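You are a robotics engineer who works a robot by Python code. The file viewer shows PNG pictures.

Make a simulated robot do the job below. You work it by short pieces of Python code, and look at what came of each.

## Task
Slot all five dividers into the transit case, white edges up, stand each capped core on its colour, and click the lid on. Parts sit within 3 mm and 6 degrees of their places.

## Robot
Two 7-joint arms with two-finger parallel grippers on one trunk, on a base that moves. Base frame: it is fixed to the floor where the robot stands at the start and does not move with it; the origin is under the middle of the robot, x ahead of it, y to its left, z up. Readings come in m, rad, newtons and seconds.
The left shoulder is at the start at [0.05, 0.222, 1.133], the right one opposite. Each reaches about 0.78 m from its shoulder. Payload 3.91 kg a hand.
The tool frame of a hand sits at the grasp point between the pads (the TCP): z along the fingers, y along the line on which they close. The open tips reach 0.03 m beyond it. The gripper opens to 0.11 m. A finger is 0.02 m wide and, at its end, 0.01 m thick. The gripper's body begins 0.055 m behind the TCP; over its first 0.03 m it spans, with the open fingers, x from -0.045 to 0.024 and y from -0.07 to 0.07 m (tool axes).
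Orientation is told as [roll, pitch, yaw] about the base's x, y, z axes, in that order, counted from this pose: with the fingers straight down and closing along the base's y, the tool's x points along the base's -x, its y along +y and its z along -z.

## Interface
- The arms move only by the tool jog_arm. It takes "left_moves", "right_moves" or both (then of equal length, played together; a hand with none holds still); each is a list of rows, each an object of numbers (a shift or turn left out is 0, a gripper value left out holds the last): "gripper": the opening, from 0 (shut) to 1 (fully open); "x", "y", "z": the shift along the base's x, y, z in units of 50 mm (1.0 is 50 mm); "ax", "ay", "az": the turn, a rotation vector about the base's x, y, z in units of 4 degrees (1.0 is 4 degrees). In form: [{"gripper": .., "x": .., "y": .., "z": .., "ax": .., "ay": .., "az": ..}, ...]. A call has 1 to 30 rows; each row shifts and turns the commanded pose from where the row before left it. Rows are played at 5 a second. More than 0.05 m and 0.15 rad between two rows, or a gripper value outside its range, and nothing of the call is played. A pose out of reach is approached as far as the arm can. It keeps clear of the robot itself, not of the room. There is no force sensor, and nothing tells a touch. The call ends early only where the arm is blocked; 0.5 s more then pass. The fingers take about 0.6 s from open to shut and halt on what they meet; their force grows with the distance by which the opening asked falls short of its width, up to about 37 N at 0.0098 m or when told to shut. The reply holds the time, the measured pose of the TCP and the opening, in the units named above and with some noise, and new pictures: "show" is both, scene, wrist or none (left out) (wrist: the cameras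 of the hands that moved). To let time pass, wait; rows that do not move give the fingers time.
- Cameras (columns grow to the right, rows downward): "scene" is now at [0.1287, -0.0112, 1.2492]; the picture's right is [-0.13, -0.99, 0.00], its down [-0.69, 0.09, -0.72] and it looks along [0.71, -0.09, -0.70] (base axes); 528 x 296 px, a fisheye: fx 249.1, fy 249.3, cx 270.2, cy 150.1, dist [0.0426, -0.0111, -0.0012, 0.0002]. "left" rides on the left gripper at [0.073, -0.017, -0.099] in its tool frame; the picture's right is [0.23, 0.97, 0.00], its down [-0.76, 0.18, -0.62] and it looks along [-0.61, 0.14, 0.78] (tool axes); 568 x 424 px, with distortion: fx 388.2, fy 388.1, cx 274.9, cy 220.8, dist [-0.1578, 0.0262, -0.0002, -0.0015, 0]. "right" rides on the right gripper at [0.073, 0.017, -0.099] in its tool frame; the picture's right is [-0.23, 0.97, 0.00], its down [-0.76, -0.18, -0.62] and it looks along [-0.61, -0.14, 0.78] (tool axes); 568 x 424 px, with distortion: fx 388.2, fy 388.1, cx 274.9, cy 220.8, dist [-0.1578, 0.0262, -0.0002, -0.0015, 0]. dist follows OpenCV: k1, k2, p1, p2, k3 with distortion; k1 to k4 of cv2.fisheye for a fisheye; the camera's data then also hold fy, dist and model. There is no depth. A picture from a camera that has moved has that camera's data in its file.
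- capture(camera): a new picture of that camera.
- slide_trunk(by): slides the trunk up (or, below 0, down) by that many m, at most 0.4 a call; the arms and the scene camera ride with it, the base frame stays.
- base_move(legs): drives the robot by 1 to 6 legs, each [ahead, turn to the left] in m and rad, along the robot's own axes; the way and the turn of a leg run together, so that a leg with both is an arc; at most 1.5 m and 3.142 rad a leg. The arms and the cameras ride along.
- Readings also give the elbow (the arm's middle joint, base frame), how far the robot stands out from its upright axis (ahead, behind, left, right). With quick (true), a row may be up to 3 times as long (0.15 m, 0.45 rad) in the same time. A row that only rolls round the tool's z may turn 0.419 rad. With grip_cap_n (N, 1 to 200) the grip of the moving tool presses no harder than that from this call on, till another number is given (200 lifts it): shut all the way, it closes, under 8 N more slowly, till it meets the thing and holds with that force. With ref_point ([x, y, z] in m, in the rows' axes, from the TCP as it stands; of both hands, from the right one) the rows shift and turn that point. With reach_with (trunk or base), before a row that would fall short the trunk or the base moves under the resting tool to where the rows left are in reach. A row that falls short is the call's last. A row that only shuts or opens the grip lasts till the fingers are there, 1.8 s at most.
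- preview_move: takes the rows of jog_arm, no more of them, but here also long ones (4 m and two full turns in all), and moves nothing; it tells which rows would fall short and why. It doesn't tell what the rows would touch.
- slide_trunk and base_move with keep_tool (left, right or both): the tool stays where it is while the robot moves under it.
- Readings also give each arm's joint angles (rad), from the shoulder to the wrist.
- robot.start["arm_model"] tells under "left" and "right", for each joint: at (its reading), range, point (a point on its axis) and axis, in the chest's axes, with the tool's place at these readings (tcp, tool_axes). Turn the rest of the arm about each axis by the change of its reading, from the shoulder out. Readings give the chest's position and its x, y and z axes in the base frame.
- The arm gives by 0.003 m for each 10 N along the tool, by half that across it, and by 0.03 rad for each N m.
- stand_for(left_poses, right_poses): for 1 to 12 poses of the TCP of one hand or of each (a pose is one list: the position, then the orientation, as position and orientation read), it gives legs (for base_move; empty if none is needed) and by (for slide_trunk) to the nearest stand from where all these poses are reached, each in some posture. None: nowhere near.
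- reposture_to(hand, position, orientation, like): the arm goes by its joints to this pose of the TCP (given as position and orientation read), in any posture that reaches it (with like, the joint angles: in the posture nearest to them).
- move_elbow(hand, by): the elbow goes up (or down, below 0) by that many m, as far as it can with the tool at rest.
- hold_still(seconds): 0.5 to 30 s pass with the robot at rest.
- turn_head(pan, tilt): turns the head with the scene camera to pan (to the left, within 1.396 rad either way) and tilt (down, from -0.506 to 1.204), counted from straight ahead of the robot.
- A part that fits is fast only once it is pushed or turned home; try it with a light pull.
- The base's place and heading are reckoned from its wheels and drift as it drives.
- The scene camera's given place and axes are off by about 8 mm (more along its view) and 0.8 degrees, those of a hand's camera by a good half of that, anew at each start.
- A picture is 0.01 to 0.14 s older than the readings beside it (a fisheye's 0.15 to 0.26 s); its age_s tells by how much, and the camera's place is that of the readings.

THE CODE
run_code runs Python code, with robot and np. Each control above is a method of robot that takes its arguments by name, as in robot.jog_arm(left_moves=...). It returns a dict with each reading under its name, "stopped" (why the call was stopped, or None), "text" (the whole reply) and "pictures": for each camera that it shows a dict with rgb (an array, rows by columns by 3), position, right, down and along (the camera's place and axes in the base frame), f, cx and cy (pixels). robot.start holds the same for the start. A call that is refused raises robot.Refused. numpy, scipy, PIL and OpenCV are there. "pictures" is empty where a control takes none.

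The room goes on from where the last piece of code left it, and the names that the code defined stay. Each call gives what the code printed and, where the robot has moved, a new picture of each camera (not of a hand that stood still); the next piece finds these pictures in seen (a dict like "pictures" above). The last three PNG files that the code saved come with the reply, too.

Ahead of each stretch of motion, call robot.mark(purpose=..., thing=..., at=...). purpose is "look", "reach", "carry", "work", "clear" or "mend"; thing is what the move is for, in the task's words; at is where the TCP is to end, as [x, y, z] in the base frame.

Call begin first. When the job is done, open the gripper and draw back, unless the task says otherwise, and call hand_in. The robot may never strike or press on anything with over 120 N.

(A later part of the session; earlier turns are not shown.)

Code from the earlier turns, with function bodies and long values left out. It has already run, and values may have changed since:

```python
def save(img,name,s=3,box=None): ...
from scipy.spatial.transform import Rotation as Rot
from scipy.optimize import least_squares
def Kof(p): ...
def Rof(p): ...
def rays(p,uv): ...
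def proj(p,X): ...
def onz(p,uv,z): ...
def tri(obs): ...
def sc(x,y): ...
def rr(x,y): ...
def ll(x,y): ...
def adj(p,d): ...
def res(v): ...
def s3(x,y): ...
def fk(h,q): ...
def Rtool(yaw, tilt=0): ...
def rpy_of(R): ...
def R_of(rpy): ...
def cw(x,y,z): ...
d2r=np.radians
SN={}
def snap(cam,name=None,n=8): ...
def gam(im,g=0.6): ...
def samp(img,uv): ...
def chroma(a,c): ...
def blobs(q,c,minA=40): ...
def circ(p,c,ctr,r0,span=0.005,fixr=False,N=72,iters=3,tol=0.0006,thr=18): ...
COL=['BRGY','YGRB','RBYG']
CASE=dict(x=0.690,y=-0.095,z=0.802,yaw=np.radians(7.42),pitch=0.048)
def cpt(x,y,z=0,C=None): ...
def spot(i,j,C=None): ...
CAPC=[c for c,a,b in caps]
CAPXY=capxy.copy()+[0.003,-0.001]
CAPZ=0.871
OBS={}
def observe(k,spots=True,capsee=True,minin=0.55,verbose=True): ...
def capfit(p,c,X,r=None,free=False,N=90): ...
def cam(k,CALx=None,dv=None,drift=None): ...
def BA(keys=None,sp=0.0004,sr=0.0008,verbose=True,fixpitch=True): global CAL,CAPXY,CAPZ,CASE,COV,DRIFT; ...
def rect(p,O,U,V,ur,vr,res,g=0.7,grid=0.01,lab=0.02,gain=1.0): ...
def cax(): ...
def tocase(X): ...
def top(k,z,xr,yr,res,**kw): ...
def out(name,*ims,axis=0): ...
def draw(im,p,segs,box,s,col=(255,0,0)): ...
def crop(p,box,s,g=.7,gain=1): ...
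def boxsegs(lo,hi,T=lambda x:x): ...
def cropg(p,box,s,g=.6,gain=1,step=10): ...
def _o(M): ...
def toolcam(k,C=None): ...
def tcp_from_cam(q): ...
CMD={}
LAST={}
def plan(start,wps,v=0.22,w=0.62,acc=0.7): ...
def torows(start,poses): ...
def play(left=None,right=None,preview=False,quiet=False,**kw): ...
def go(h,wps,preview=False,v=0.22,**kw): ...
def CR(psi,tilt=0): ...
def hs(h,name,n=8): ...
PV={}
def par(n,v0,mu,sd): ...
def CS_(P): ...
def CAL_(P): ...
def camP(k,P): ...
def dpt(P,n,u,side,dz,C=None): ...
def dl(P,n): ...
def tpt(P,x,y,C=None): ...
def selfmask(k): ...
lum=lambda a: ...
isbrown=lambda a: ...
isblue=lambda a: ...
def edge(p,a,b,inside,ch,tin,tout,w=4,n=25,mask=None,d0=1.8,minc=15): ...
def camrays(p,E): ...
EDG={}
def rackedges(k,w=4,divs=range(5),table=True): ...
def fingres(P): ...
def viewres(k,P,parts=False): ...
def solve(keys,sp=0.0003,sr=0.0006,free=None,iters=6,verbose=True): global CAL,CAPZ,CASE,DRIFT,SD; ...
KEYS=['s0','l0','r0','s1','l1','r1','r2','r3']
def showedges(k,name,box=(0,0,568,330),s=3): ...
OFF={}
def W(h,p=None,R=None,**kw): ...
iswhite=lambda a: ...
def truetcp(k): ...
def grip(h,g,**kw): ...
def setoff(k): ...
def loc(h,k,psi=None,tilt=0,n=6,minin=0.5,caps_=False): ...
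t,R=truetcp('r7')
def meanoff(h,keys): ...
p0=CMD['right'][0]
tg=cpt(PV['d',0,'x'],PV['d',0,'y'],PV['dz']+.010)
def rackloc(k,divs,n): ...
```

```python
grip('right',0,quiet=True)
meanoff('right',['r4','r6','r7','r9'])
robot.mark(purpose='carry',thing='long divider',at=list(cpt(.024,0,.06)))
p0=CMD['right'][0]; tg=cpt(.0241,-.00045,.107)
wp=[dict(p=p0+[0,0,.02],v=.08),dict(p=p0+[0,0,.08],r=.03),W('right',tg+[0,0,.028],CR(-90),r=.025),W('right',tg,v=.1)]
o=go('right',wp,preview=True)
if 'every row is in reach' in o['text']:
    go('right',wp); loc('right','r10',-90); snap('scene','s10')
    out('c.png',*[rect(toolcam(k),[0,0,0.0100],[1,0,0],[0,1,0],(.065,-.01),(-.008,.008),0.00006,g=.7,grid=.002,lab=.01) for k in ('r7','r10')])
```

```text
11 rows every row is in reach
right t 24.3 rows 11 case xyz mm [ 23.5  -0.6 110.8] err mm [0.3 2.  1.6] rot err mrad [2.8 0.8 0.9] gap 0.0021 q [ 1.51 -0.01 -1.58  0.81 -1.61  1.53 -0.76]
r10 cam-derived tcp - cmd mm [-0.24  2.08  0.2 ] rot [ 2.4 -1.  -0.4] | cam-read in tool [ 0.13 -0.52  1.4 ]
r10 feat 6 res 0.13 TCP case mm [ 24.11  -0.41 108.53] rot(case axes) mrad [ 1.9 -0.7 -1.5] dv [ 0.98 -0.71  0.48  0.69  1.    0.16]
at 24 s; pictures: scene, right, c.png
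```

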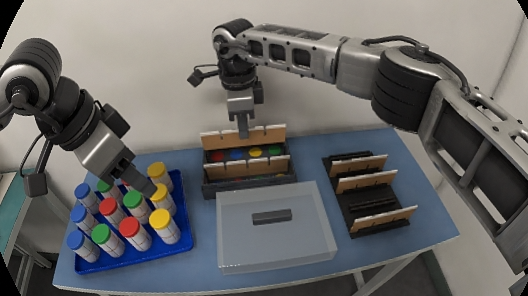

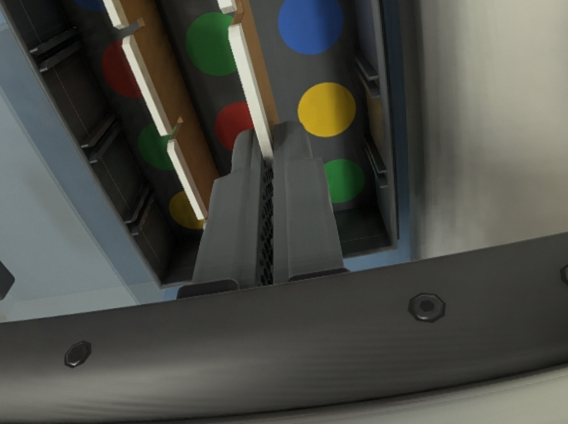

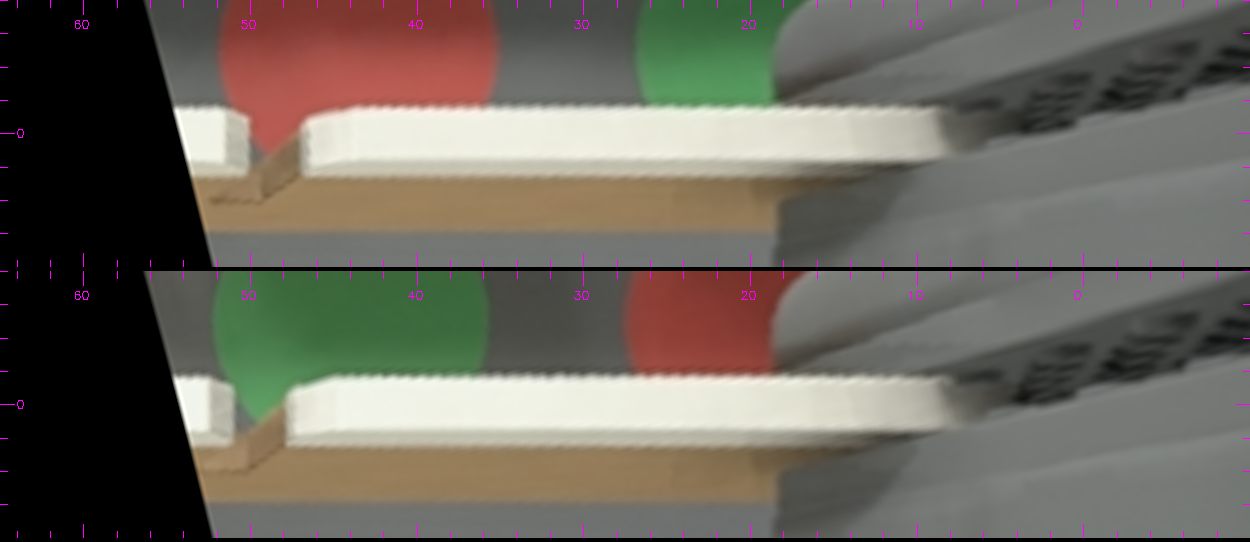

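```python
p0=CMD['right'][0]
go('right',[dict(p=p0-[0,0,.0115],v=.035),dict(p=p0-[0,0,.0495],v=.05)])
loc('right','r11',-90); q=snap('left','l5'); SN['l5']['dv']=SN['l2']['dv']
out('b.png',cropg(SN['l5'],(160,110,360,290),5))
out('c.png',*[rect(toolcam(k),[0,0,0.0100],[1,0,0],[0,1,0],(.065,-.01),(-.008,.008),0.00006,g=.7,grid=.002,lab=.01) for k in ('r10','r11')])
```

```text
right t 25.8 rows 6 case xyz mm [23.6 -0.8 61.2] err mm [0.4 1.8 1.5] rot err mrad [2.8 0.8 0.9] gap 0.0021 q [ 1.43 -0.03 -1.61  0.76 -1.64  1.45 -0.78]
r11 cam-derived tcp - cmd mm [-0.12  3.01  0.43] rot [ 0.6 -0.4 -0.8] | cam-read in tool [ 1.25 -0.36  1.06]
r11 feat 4 res 0.23 TCP case mm [23.74 -0.1  59.73] rot(case axes) mrad [-0.3  0.8 -1.9] dv [ 0.59  0.06  0.55  0.05  0.53 -0.24]
at 26 s; pictures: scene, right, b.png, c.png
```

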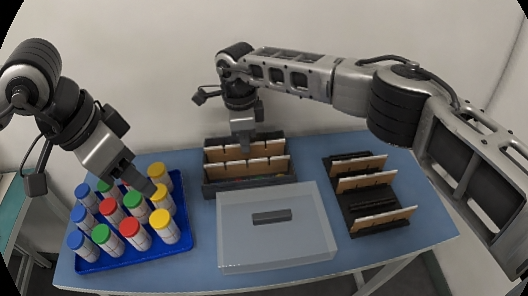

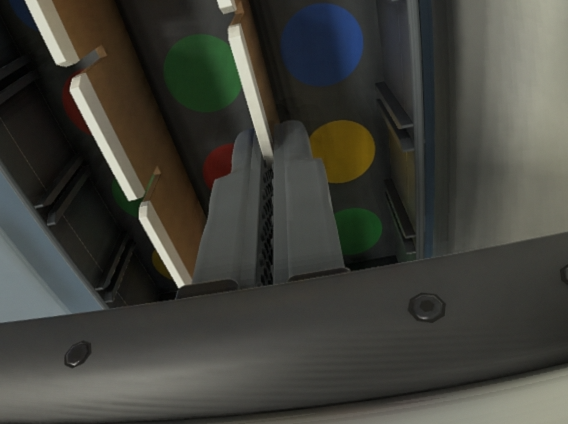

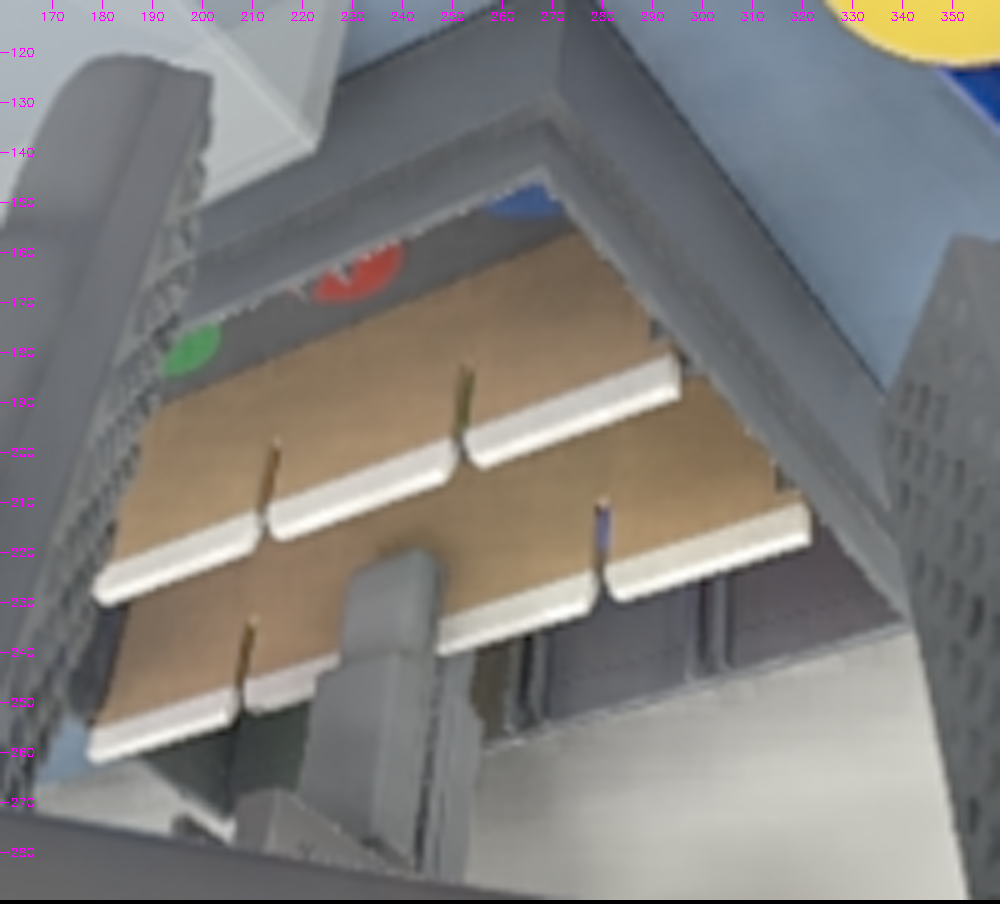

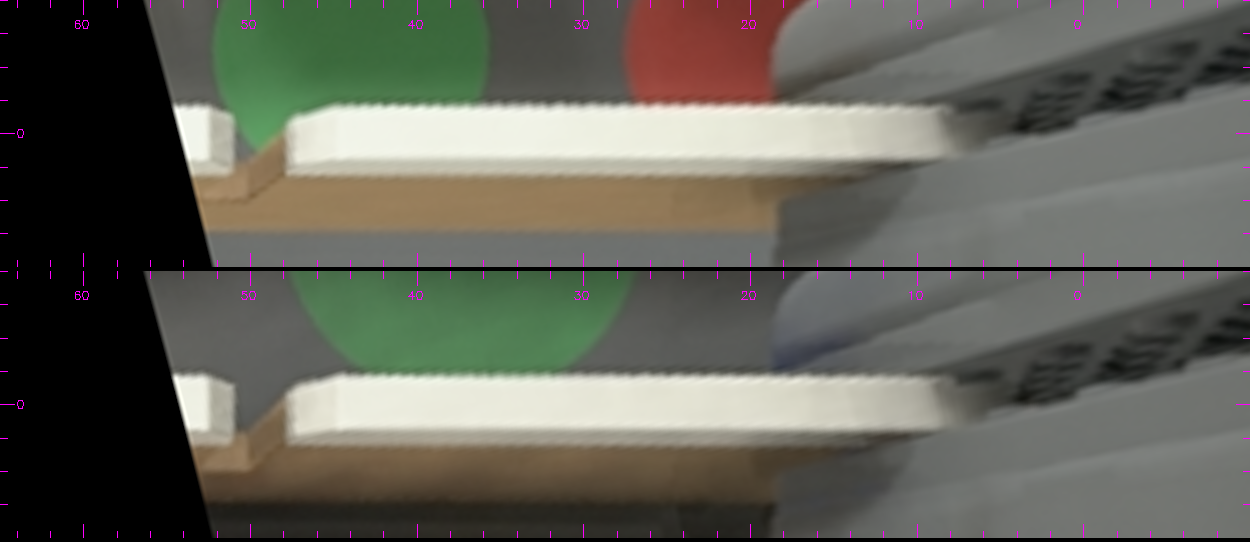

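```python
def fetch(n,k,divs):
    p0=CMD['right'][0]
    robot.mark(purpose='clear',thing='divider',at=list(p0+[0,0,.05]))
    grip('right',.018,quiet=True)
    tg=cpt(PV['d',n,'x'],PV['d',n,'y'],PV['dz']+.010)
    robot.mark(purpose='reach',thing='short divider',at=list(tg))
    go('right',[dict(p=p0+[0,0,.03]),dict(p=p0+[0,0,.058],r=.025),W('right',tg+[0,0,.058],CR(-90),r=.025),W('right',tg+[0,0,.022]),W('right',tg,g=.014,v=.1)])
    hs('right',k,6); rackloc(k,divs,n)
print(meanoff('right',['r3','r4','r9']))
fetch(1,'r12',[1,2,4])
def side(k,y=.0015): return rect(toolcam(k),[0,y,0],[1,0,0],[0,0,1],(.06,-.0),(.005,.065),0.0001,g=.6,grid=.002,lab=.01)
t,R=truetcp('r12'); yy=(R.T@(dpt(PV,1,0,0,0)-t))[1]
out('a.png',side('r12',yy+.0015),cropg(SN['r12'],(220,0,320,180),5),axis=1)
```

```text
(array([ 0.99,  1.44, -2.16]), array([-0. ,  1.3, -0.9]))
right t 29.0 rows 11 case xyz mm [ -61.9 -251.6   62.6] err mm [-1.9  1.6 -0.1] rot err mrad [-1.9  0.1 -1.7] gap 0.014 q [ 1.42  0.87 -1.62  1.62 -1.68  1.41 -0.82]
r12 cam-derived tcp - cmd mm [-1.43  2.68 -1.  ] rot [-0.2 -0.8 -2.4] | cam-read in tool [1.04 0.61 0.9 ]
TCP [ -61.07 -251.53   61.34] divider top centre in tool [-0.54  1.95 10.82] end [69.46  1.94 10.78] [('sil', 1), ('wb', 1), ('sil', 2), ('end', 4, -1)]
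at 29 s; pictures: scene, right, a.png
```

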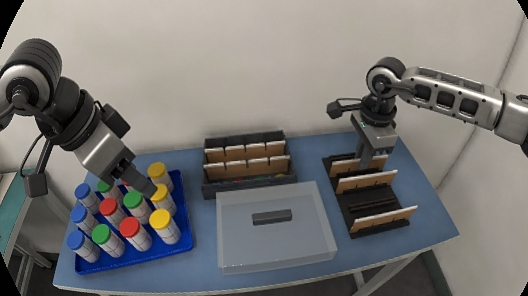

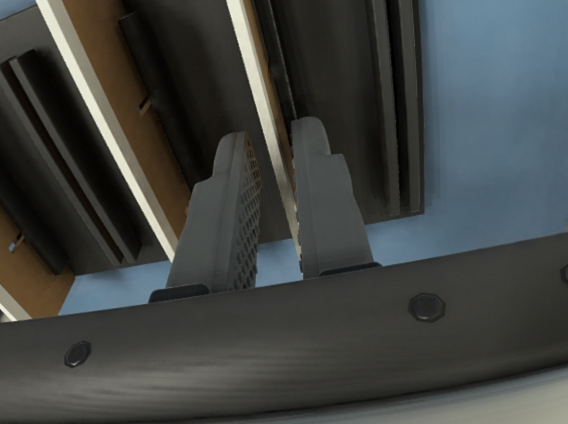

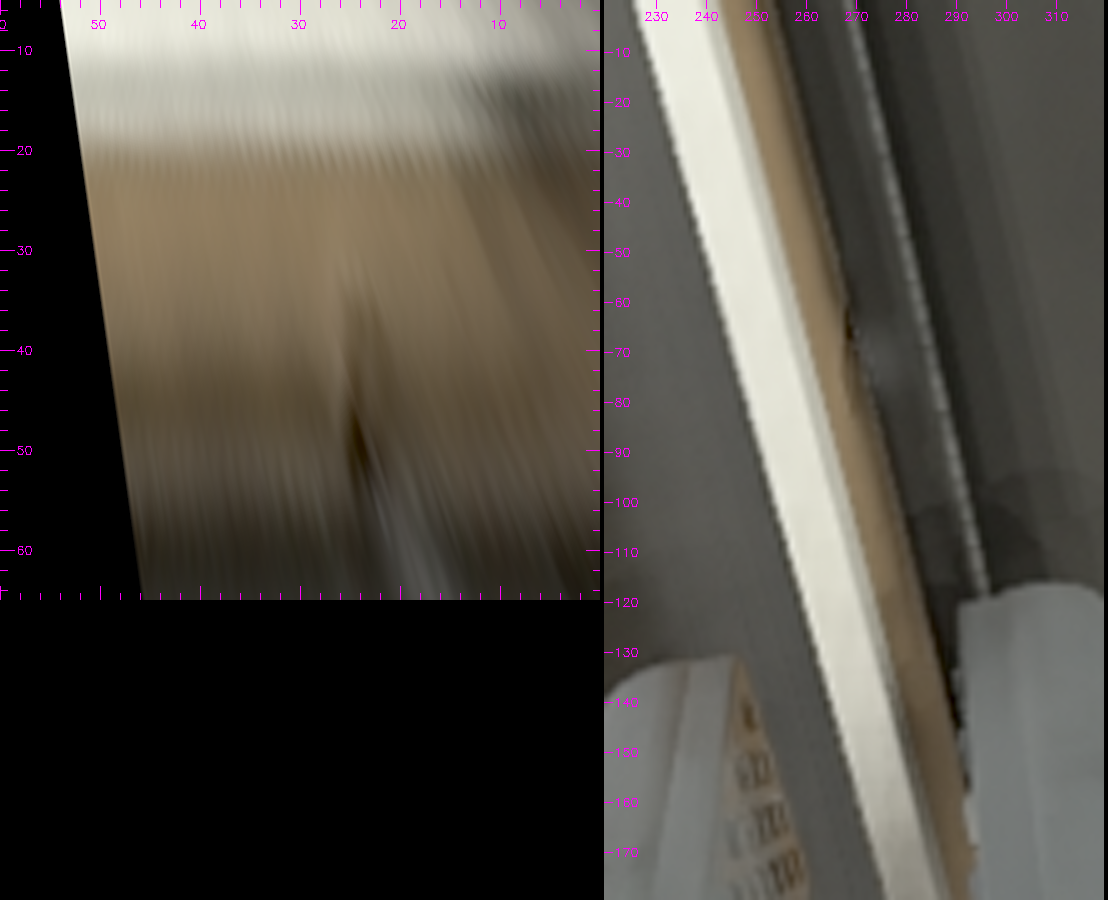

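```python
par('rz',.0003,.0003,.002); par('ry',-.322,-.322,.01); par('rx',.01,.01,.02)
def baseedges(k,w=4):
    p=camP(k,PV); M=selfmask(k); ex,ey,ez=cax()
    f=lambda P,C:(cpt(-.225,P['ry']-.118*P['ryaw'],P['rz'],C),cpt(.011,P['ry']+.118*P['ryaw'],P['rz'],C))
    a,b=f(PV,CASE); dark=lambda a:(lum(a)<105)&(np.abs(a[...,0]-a[...,2])<18)
    E=edge(p,a,b,-ey,lambda a:a[...,2],isblue,dark,w=w,n=80,mask=M)
    EDG[k]=[e for e in EDG.get(k,[]) if e[0]!='ry']
    if len(E)>4: EDG[k].append(('ry',f,E,camrays(p,E),.25*np.sqrt(len(E)/4)))
    return len(E)
print(tocase(onz(cam('r12'),[(380,222),(110,270)],CASE['z']))*1e3)
PV['ry']=tocase(onz(cam('r12'),[(380,222)],CASE['z']))[0,1]
KEYS+=['r7','r9','r10','r12','r8','r11']
for w in (5,3):
    print([baseedges(k,w) for k in ('r1','r2','r3','r4','r9','r12')])
    solve(KEYS,sp=.0005,sr=.0009,verbose=w==3)
for k,n in (('r4',3),('r9',0),('r12',1)):
    t,R=truetcp(k); print(k,np.round(R.T@(dpt(PV,n,0,0,0)-t)*1e3,2))
for k in ('r8','r11'): print(k,tocase(truetcp(k)[0])*1e3)
```

```text
[[ -20.8785 -321.7044    0.    ]
 [-177.5438 -322.0186    0.    ]]
[26, 23, 2, 2, 11, 22]
[24, 22, 2, 2, 11, 21]
scene [-1.62 -1.93 11.6  -4.98 -6.25 12.82] +- [1.29 1.5  0.9  2.26 2.02 1.27]
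left [ 0.69  1.24 -2.54  0.46  1.7  -3.28] +- [0.23 0.58 0.64 1.43 1.15 0.86]
right [ 0.05  3.59  9.12 -1.72  0.35  2.29] +- [0.18 0.54 0.62 0.76 0.83 0.81]
{'x': (693.1, 0.23), 'y': (-94.26, 0.34), 'z': (802.02, 0.76), 'yaw': (129.8, 0.98), 'capz': (872.84, 0.85), 'fx': (-0.02, 0.39), 'fw': (19.42, 0.13), 'fd': (0.63, 0.14), 'fz': (29.71, 0.65), 'tz': (-4.5, 0.7), 'tb': (93.28, 0.78), 'tf': (-279.0, 10.0), 'tl': (456.45, 0.65), 'tr': (-439.7, 0.69), 'tyaw': (0.25, 1.5), 'dz': (50.62, 0.34), 'dt': (3.12, 0.04), 'dw': (7.52, 0.13), 'dL': (187.76, 0.29), 'dS': (139.84, 0.23), 'ryaw': (0.67, 1.06), 'rz': (0.4, 0.65), 'ry': (-321.4, 0.43), 'rx': (10.0, 20.0)}
s0 med 0.09 4 dv [ 0.01  0.16 -0.14 -0.46 -0.11  0.38]
l0 med 0.06 2 dv [ 0.    0.08  0.22 -0.    0.61  0.53]
r0 med 0.09 10 dv [-0.07 -0.01  0.11  0.02 -0.18 -0.45]
s1 med 0.07 4 dv [-0.37 -0.01  0.12  0.07 -0.63 -0.13]
l1 med 0.11 3 dv [ 0.77  0.02 -0.31  0.09  0.22 -0.  ]
r1 med 0.09 29 dv [-0.32  0.56 -0.11 -0.64 -0.23  0.26]
r2 med 0.08 24 dv [ 0.2  -0.19 -0.11  0.28  0.19  0.35]
r3 med 0.11 13 dv [-0.31 -0.24 -0.14  0.13 -0.54  0.14]
r4 med 0.05 7 dv [-0.23  0.46 -0.23 -0.17 -0.15 -0.35]
r6 med 0.04 1 dv [ 0.15  0.39 -0.49 -0.31  0.19  0.12]
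l2 med 0.03 5 dv [-0.31 -0.37 -0.48  0.12 -0.54 -0.4 ]
s6 med 0.02 1 dv [ 0.34 -0.16  0.06  0.33  0.67 -0.08]
r7 med 0.05 1 dv [ 0.34 -0.09  0.03  0.21 -0.15  0.5 ]
r9 med 0.05 6 dv [ 0.4  -0.62  0.51  0.42  0.39  0.53]
r10 med 0.03 1 dv [ 0.76 -0.51  0.05  0.41  0.63 -0.02]
r12 med 0.11 5 dv [ 0.1   0.74  0.29 -0.45  0.25 -0.52]
r8 med 0.04 1 dv [-1.07 -0.21  0.52 -0.06 -0.6   0.05]
r11 med 0.07 1 dv [ 0.36  0.24  0.16 -0.08  0.37 -0.23]
fing [-0.4 -0.3 -0.1  0.3  0.2 -0.4 -0.1 -0.5  0.1 -0.   0.1  0.4 -0.4 -0.3 -0.1  0.1  0.1 -0.2  0.1 -0.  -0.3  0.1 -0.1  0.6  0.4  0.2]
r4 [-0.15 -0.28 10.07]
r9 [1.05 0.66 9.63]
r12 [-0.35  1.88 11.13]
r8 [[-23.8833  -0.09    60.6788]]
r11 [[23.7467 -0.0543 59.9517]]
at 29 s; pictures: none, as the robot has not moved
```

```python
def centre_close(k,n):
    t,R=truetcp(k); d=R.T@(dpt(PV,n,0,0,0)-t); p0=CMD['right'][0]
    if abs(d[1])>0.0008:
        play(right=[(p0+R[:,1]*d[1],CMD['right'][1],.009/.11),(p0+R[:,1]*d[1],CMD['right'][1],0)],quiet=True)
    else: grip('right',0,quiet=True)
    print('gap',LAST['right_finger_gap']); return d
def carry_short(d,yslot,k):
    robot.mark(purpose='carry',thing='short divider',at=list(cpt(0,yslot,.06)))
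    p0=CMD['right'][0]; tg=cpt(d[0]-.0003,yslot+.0001,d[2]+.050+.0065)
    wp=[dict(p=p0+[0,0,.02],v=.08),dict(p=p0+[0,0,.062]),dict(p=p0+[0,0,.08],r=.018),W('right',tg+[0,0,.025],CR(0),r=.02),W('right',tg,v=.1)]
    o=go('right',wp,preview=True)
    if 'every row is in reach' in o['text']:
        go('right',wp); loc('right',k,0,minin=.4)
    return tg
D1=centre_close('r12',1)
hs('right','r13',4); SN['r13']['gap']=.003
print(meanoff('right',['r6','r7','r10']))
tg=carry_short(D1,.048,'r14'); print(tocase(tg)*1e3)
snap('left','l6'); SN['l6']['dv']=SN['l2']['dv']
out('a.png',crop(SN['r14'],(0,0,568,330),3,.55)); out('b.png',cropg(SN['l6'],(160,110,360,290),5))
```

```text
gap 0.0019
r13 cam-derived tcp - cmd mm [-1.88  1.18 -0.98] rot [-1.8  0.1 -1. ] | cam-read in tool [-1.03 -1.76  1.18]
(array([ 0.57,  2.85, -1.22]), array([ 1.7, -3.1,  2.3]))
18 rows every row is in reach
right t 33.7 rows 18 case xyz mm [-2.8 52.8 84.8] err mm [-2.2  7.2 15.9] rot err mrad [  4.5 -16.9  -0.5] gap 0.0 q [ 1.46 -0.12 -1.6   0.8  -1.65  1.48 -2.22]
r14 cam-derived tcp - cmd mm [-1.4   6.92 14.42] rot [  4.4 -15.2  -0.7] | cam-read in tool [-0.7  -0.37  1.52]
r14 feat 0 res None TCP case mm [-2.07 52.39 83.27] rot(case axes) mrad [  1.  -12.4  -3. ] dv [0. 0. 0. 0. 0. 0.]
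[[-0.6536 48.1    67.6318]]
at 34 s; pictures: scene, right, a.png, b.png
```

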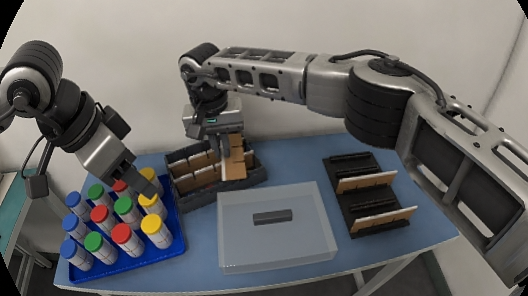

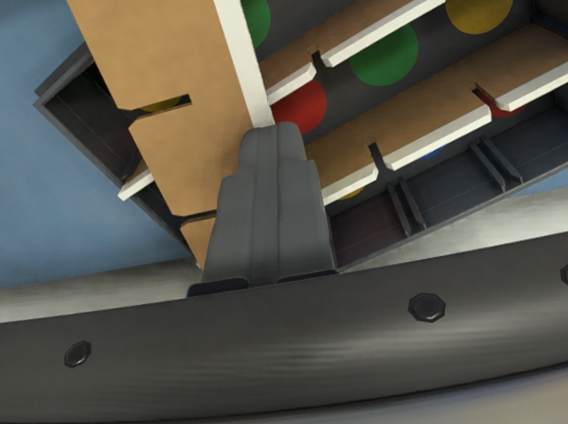

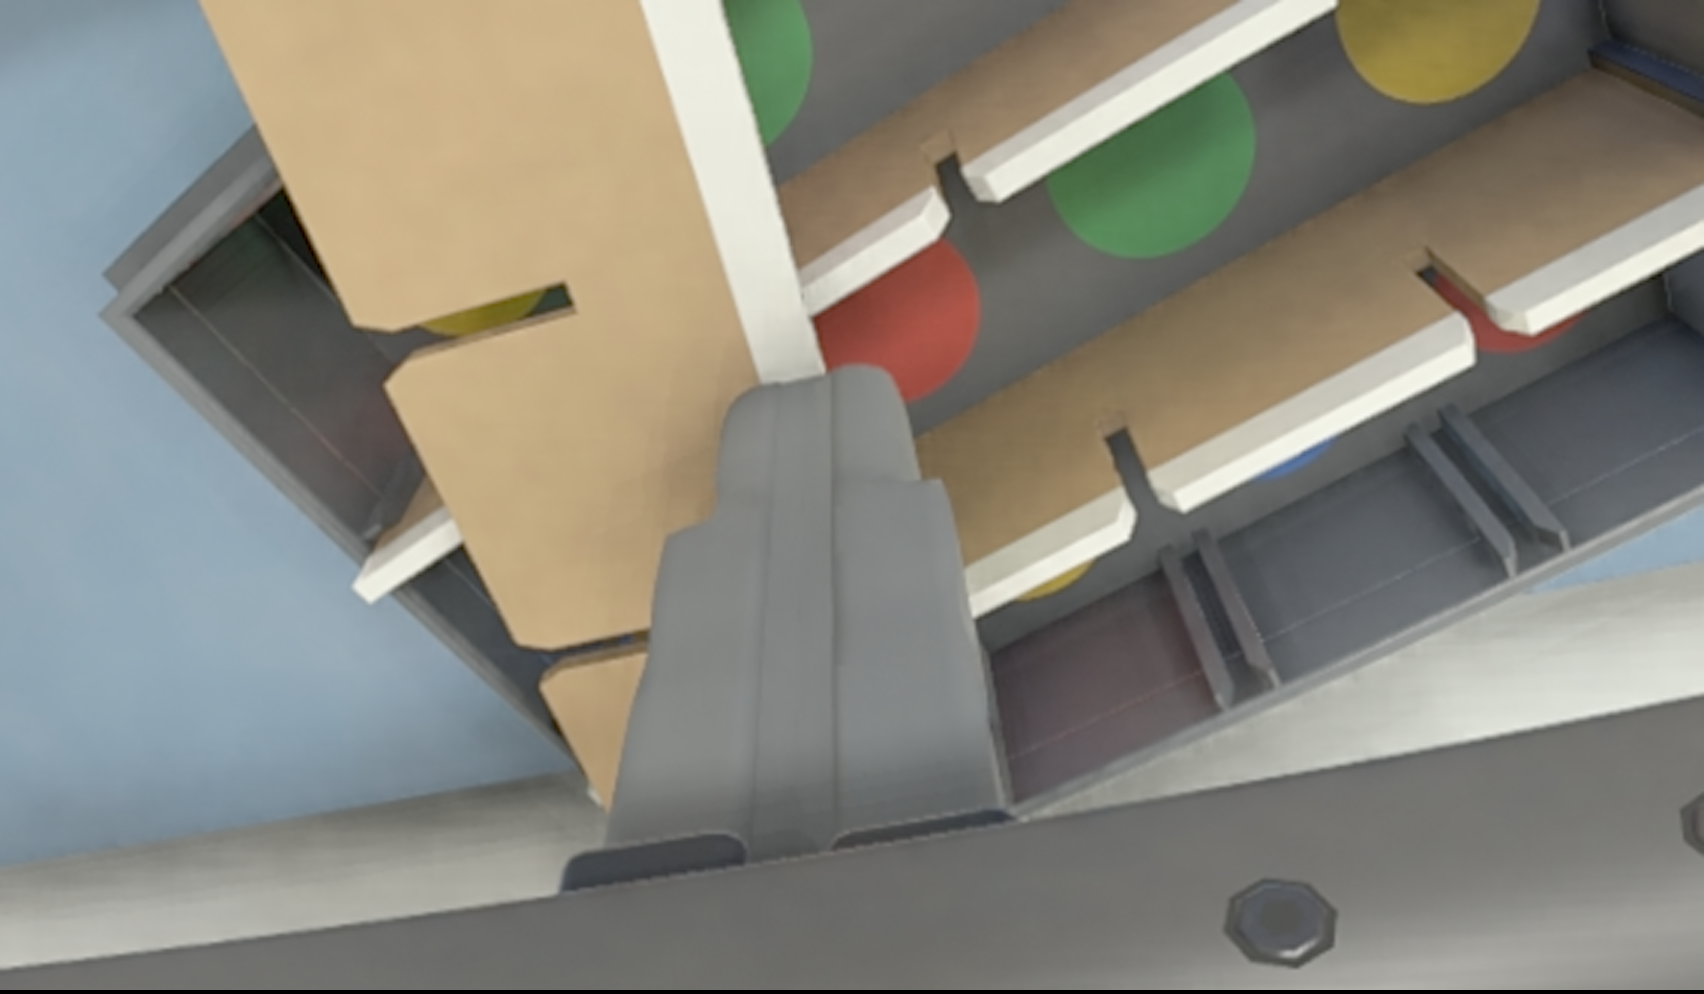

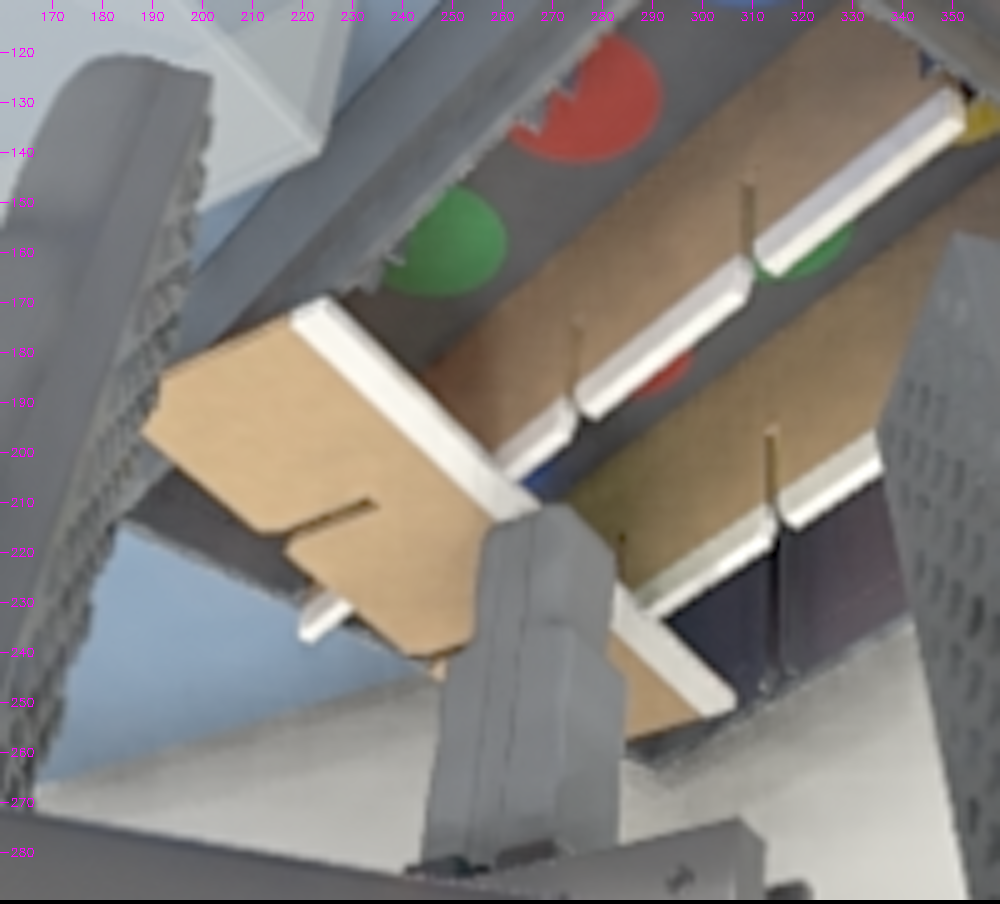

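```python
p0=CMD['right'][0]; ex,ey,ez=cax()
robot.mark(purpose='mend',thing='short divider',at=list(p0+[0,0,.085]))
p1=p0+[-.0015,.004,.016]
go('right',[dict(p=p1,v=.04),dict(p=p1+[0,0,.012],v=.05),dict(p=p1+[0,0,.075],g=.06,v=.15)])
hs('right','r15'); snap('scene','s15'); snap('left','l7'); SN['l7']['dv']=SN['l2']['dv']; SN['l7']['gap']=.056
out('a.png',crop(SN['r15'],(0,0,568,330),3,.55)); out('b.png',crop(SN['l7'],(0,0,568,330),3,.6)); out('c.png',crop(SN['s15'],(40,110,360,296),5,.7))
```

```text
right t 35.6 rows 7 case xyz mm [ -1.1  51.1 160.7] err mm [1.2 1.8 0.8] rot err mrad [-7.3 -3.3  2.5] gap 0.06 q [ 1.6  -0.11 -1.54  0.82 -1.58  1.61 -2.22]
r15 cam-derived tcp - cmd mm [-0.26  2.2   0.1 ] rot [-5.3 -3.3  1.2] | cam-read in tool [1.44 0.6  0.73]
at 36 s; pictures: scene, right, a.png, b.png, c.png
```

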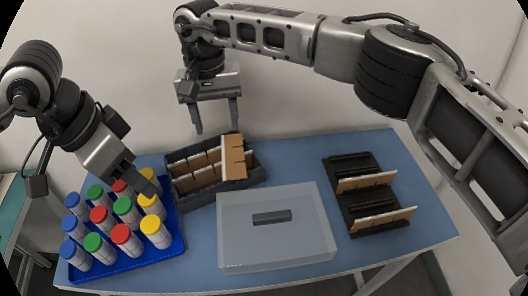

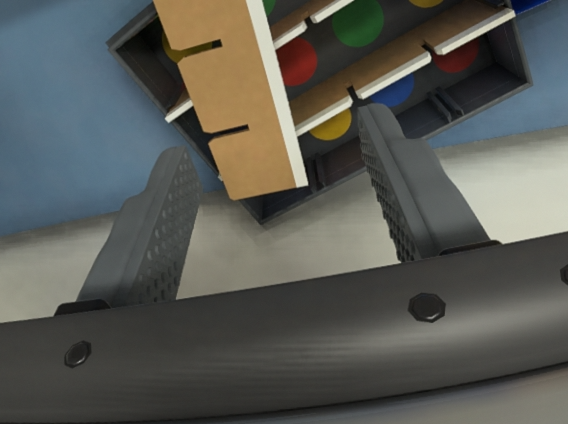

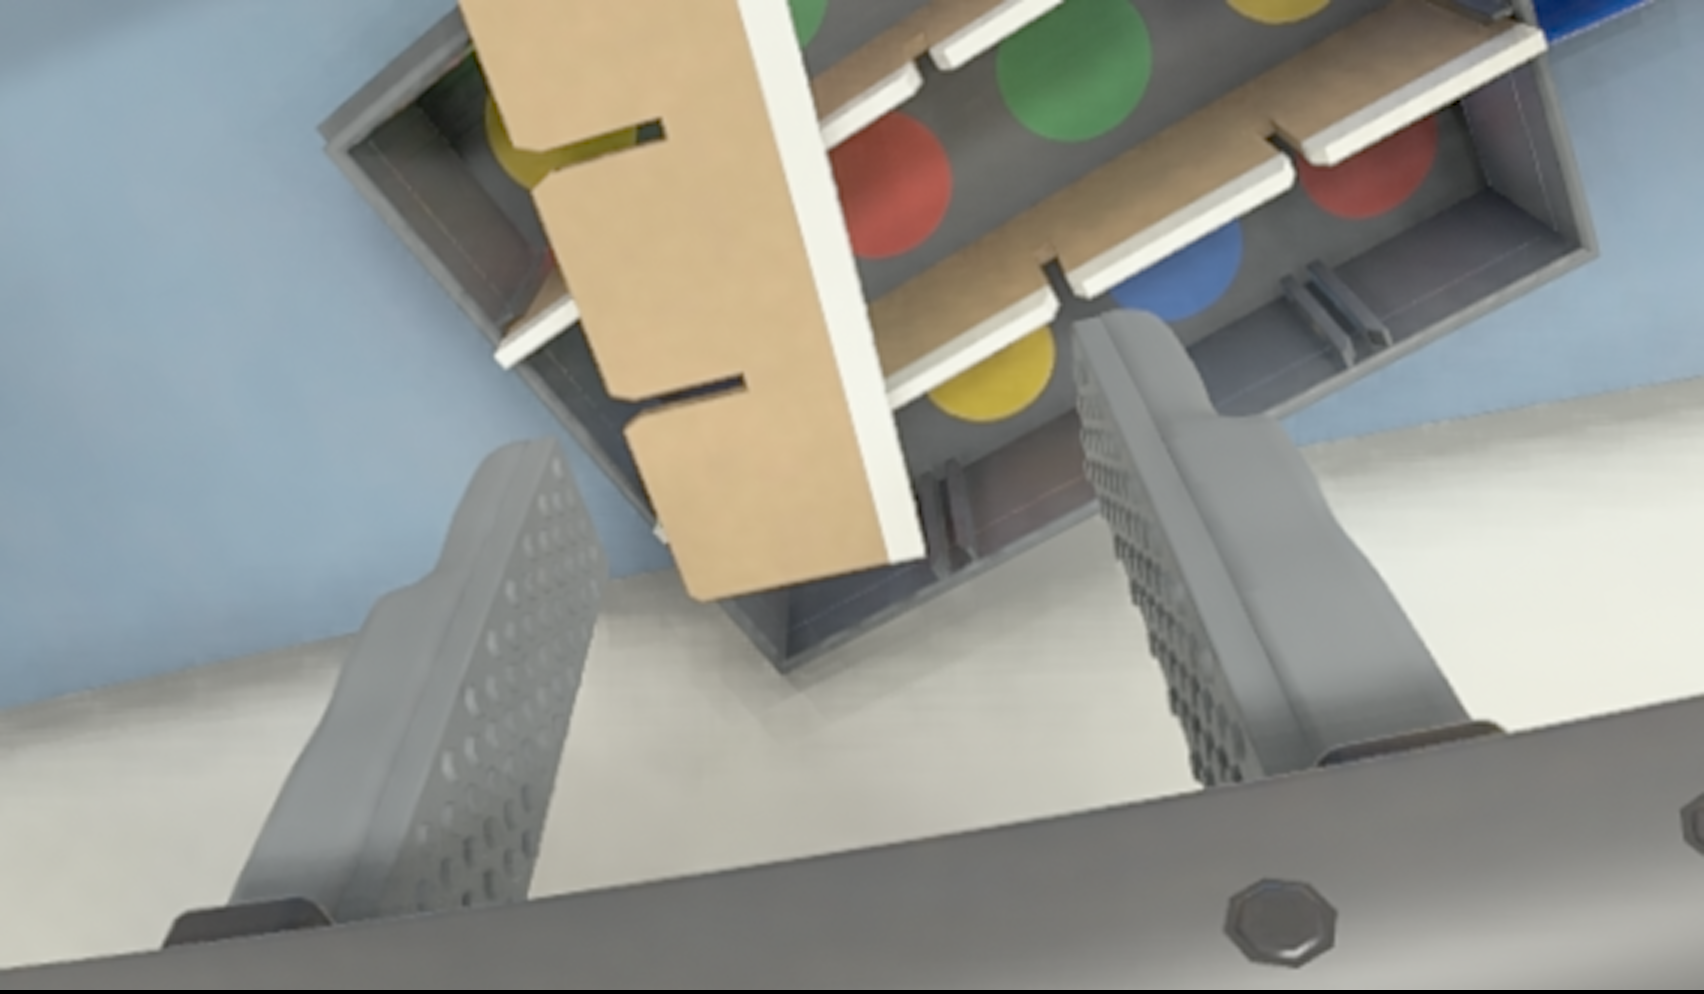

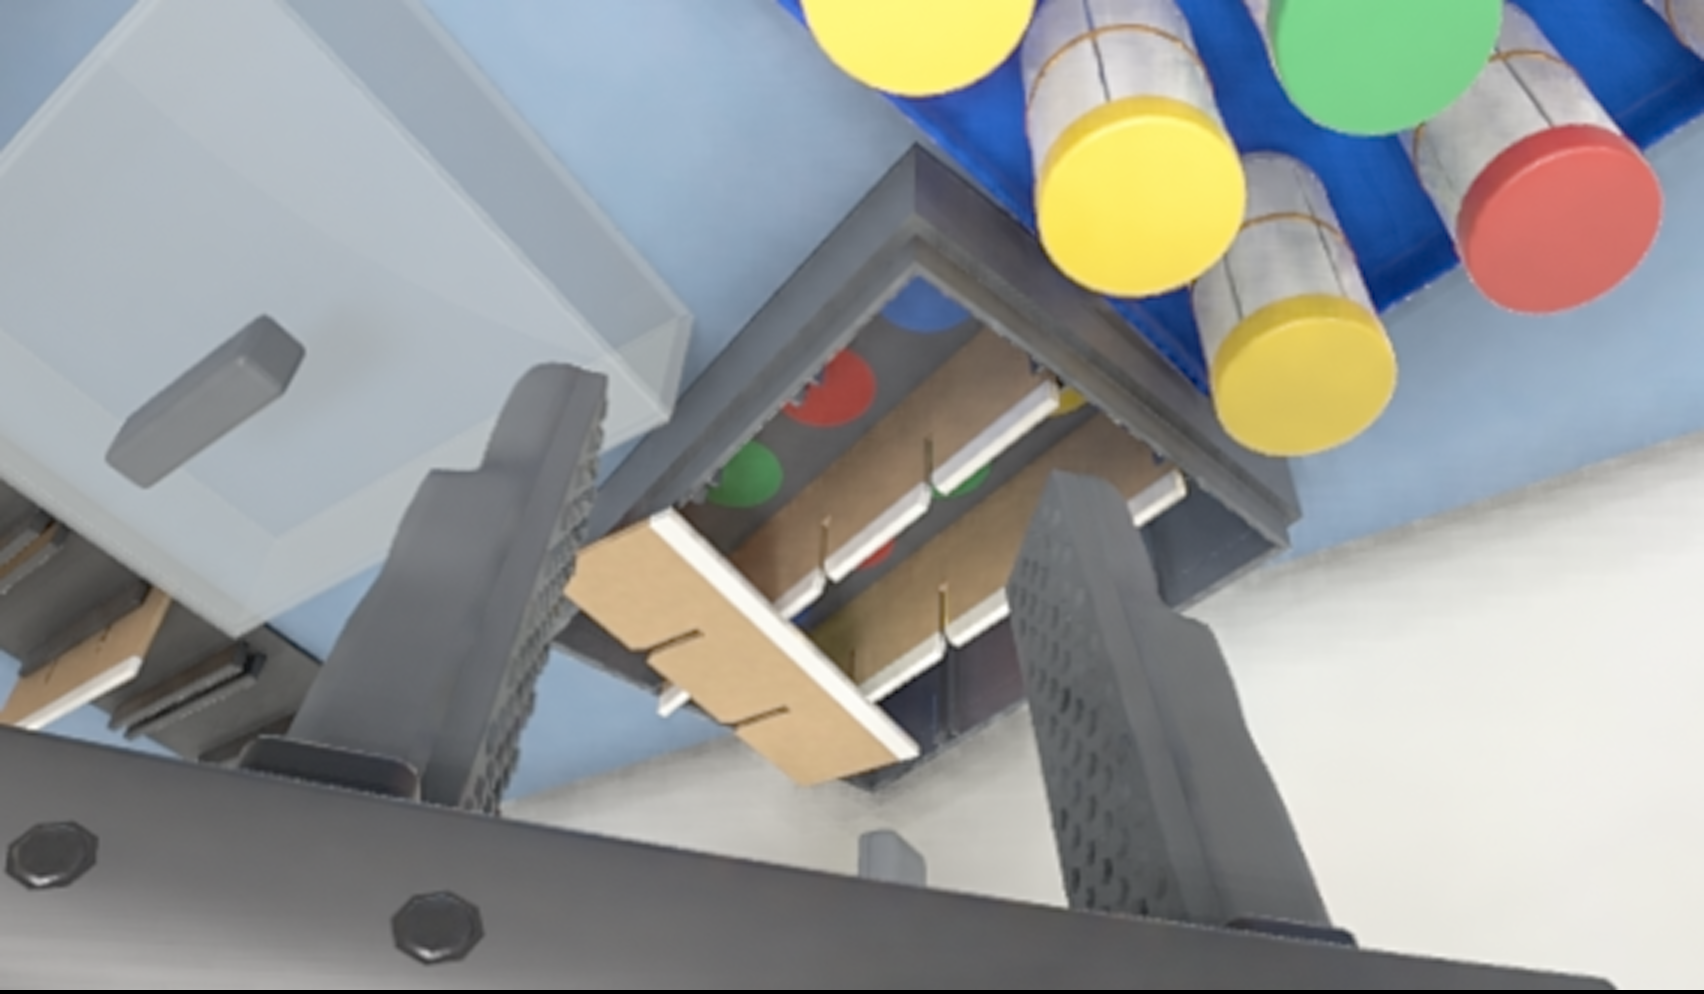

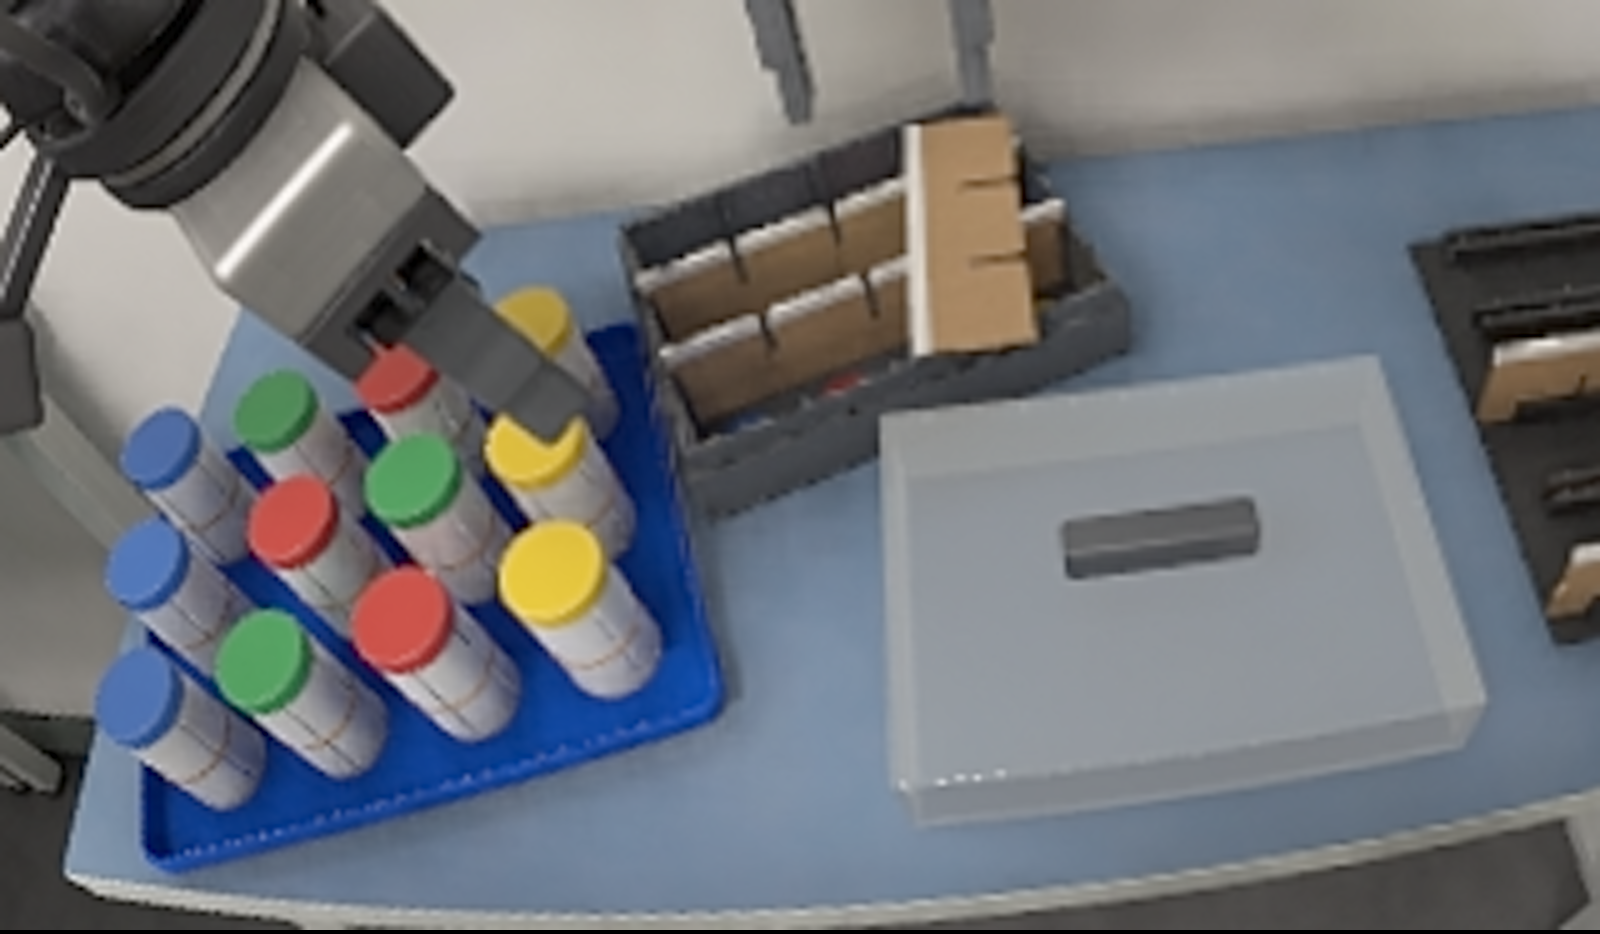

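```python
TAB=dict(CASE)      # fixed table frame from here on
KC=dict(CASE)       # where the case is now
def kax(C=None):
    C=C or KC; c,s_=np.cos(C['yaw']),np.sin(C['yaw']); return np.array([[c,s_,0],[-s_,c,0],[0,0,1.]])
def kpt(x,y,z=0): return cpt(x,y,z,KC)
def tok(X): return (np.array(X,float).reshape(-1,3)-kpt(0,0))@kax().T
def KR(psi,tilt=0): return Rtool(KC['yaw']+d2r(psi),d2r(tilt))
p=cam('r15')
pts=onz(p,[(1074/3,66/3),(877/3,185/3),(1365/3,150/3),(980/3,360/3)],CASE['z']); print(tocase(pts)*1e3)
# green (1,1), red (1,2), red (2,0), yellow (2,2)
A_=np.array([[0,.024],[0,-.024],[.048,.072],[.048,-.024]])
f=least_squares(lambda x:np.concatenate([cpt(*a,0,dict(CASE,x=x[0],y=x[1],yaw=x[2]))[:2]-b[:2] for a,b in zip(A_,pts)]),[.69,-.02,.35])
KC.update(x=f.x[0],y=f.x[1],yaw=f.x[2])
def seespots(k,minin=.35,span=.005):
    p=cam(k); O=[]
    for i in range(3):
        for j in range(4):
            X=spot(i,j,KC)
            if (X-p['position'])@p['along']<0.03: continue
            o=circ(p,COL[i][j],X,0.016,span=span,tol=0.0003,fixr=True,N=90)
            if o and o[2]>=minin and np.linalg.norm(o[0]-X)<span*.8 and o[3]<0.00013: O.append(((i,j),o[0],o[2]))
    return O
def fitcase(k,**kw):
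    O=seespots(k,**kw)
    f=least_squares(lambda x:np.concatenate([(spot(*a,dict(KC,x=x[0],y=x[1],yaw=x[2]))[:2]-b[:2])*w for a,b,w in O]),[KC['x'],KC['y'],KC['yaw']],loss='soft_l1',f_scale=2e-4)
    C=dict(KC,x=f.x[0],y=f.x[1],yaw=f.x[2])
    print(k,[(a,round(w,2)) for a,b,w in O],'res mm',np.round(np.abs(f.fun).max()*1e3,2),'case in table frame',np.round(tocase(cpt(0,0,0,C))[0,:2]*1e3,1),'deg',round(np.degrees(C['yaw']-TAB['yaw']),2))
    return C
KC=fitcase('r15'); KC=fitcase('r15'); fitcase('l7')
out('a.png',top('r15',.053,(-.10,.11),(-.04,.2),0.0003,g=.6),top('l7',.053,(-.10,.11),(-.04,.2),0.0003,g=.6),axis=1)
out('b.png',top('s15',.053,(-.10,.11),(-.04,.2),0.0003,g=.6))
p=cam('s15')
for n in (0,1,2,3,5,6,7,10,11):
    o=capfit(p,CAPC[n],np.r_[CAPXY[n],CAPZ]+np.array([-.004,.016,0]))
    if o: o=capfit(p,CAPC[n],o[0])
    if o: print(n,np.round((tocase(o[0])-tocase(np.r_[CAPXY[n],CAPZ]))[0]*1e3,1),round(o[2],2))
```

```text
[[-10.5747 105.5859   0.    ]
 [  5.3232  60.6874   0.    ]
 [ 18.2865 166.9001   0.    ]
 [ 50.6606  75.7258   0.    ]]
r15 [((1, 1), np.float64(0.64)), ((1, 2), np.float64(0.52)), ((2, 0), np.float64(0.52)), ((2, 1), np.float64(0.41)), ((2, 2), np.float64(0.52))] res mm 0.04 case in table frame [-3.2 82.9] deg 20.04
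r15 [((1, 1), np.float64(0.64)), ((1, 2), np.float64(0.52)), ((2, 0), np.float64(0.52)), ((2, 1), np.float64(0.41)), ((2, 2), np.float64(0.52))] res mm 0.04 case in table frame [-3.2 82.9] deg 20.04
l7 [((0, 1), np.float64(0.59)), ((0, 2), np.float64(0.53))] res mm 0.02 case in table frame [-2.9 80. ] deg 19.87
0 [-9.6 18.8  0. ] 0.79
1 [-12.8  18.6   0. ] 0.79
at 36 s; pictures: a.png, b.png
```

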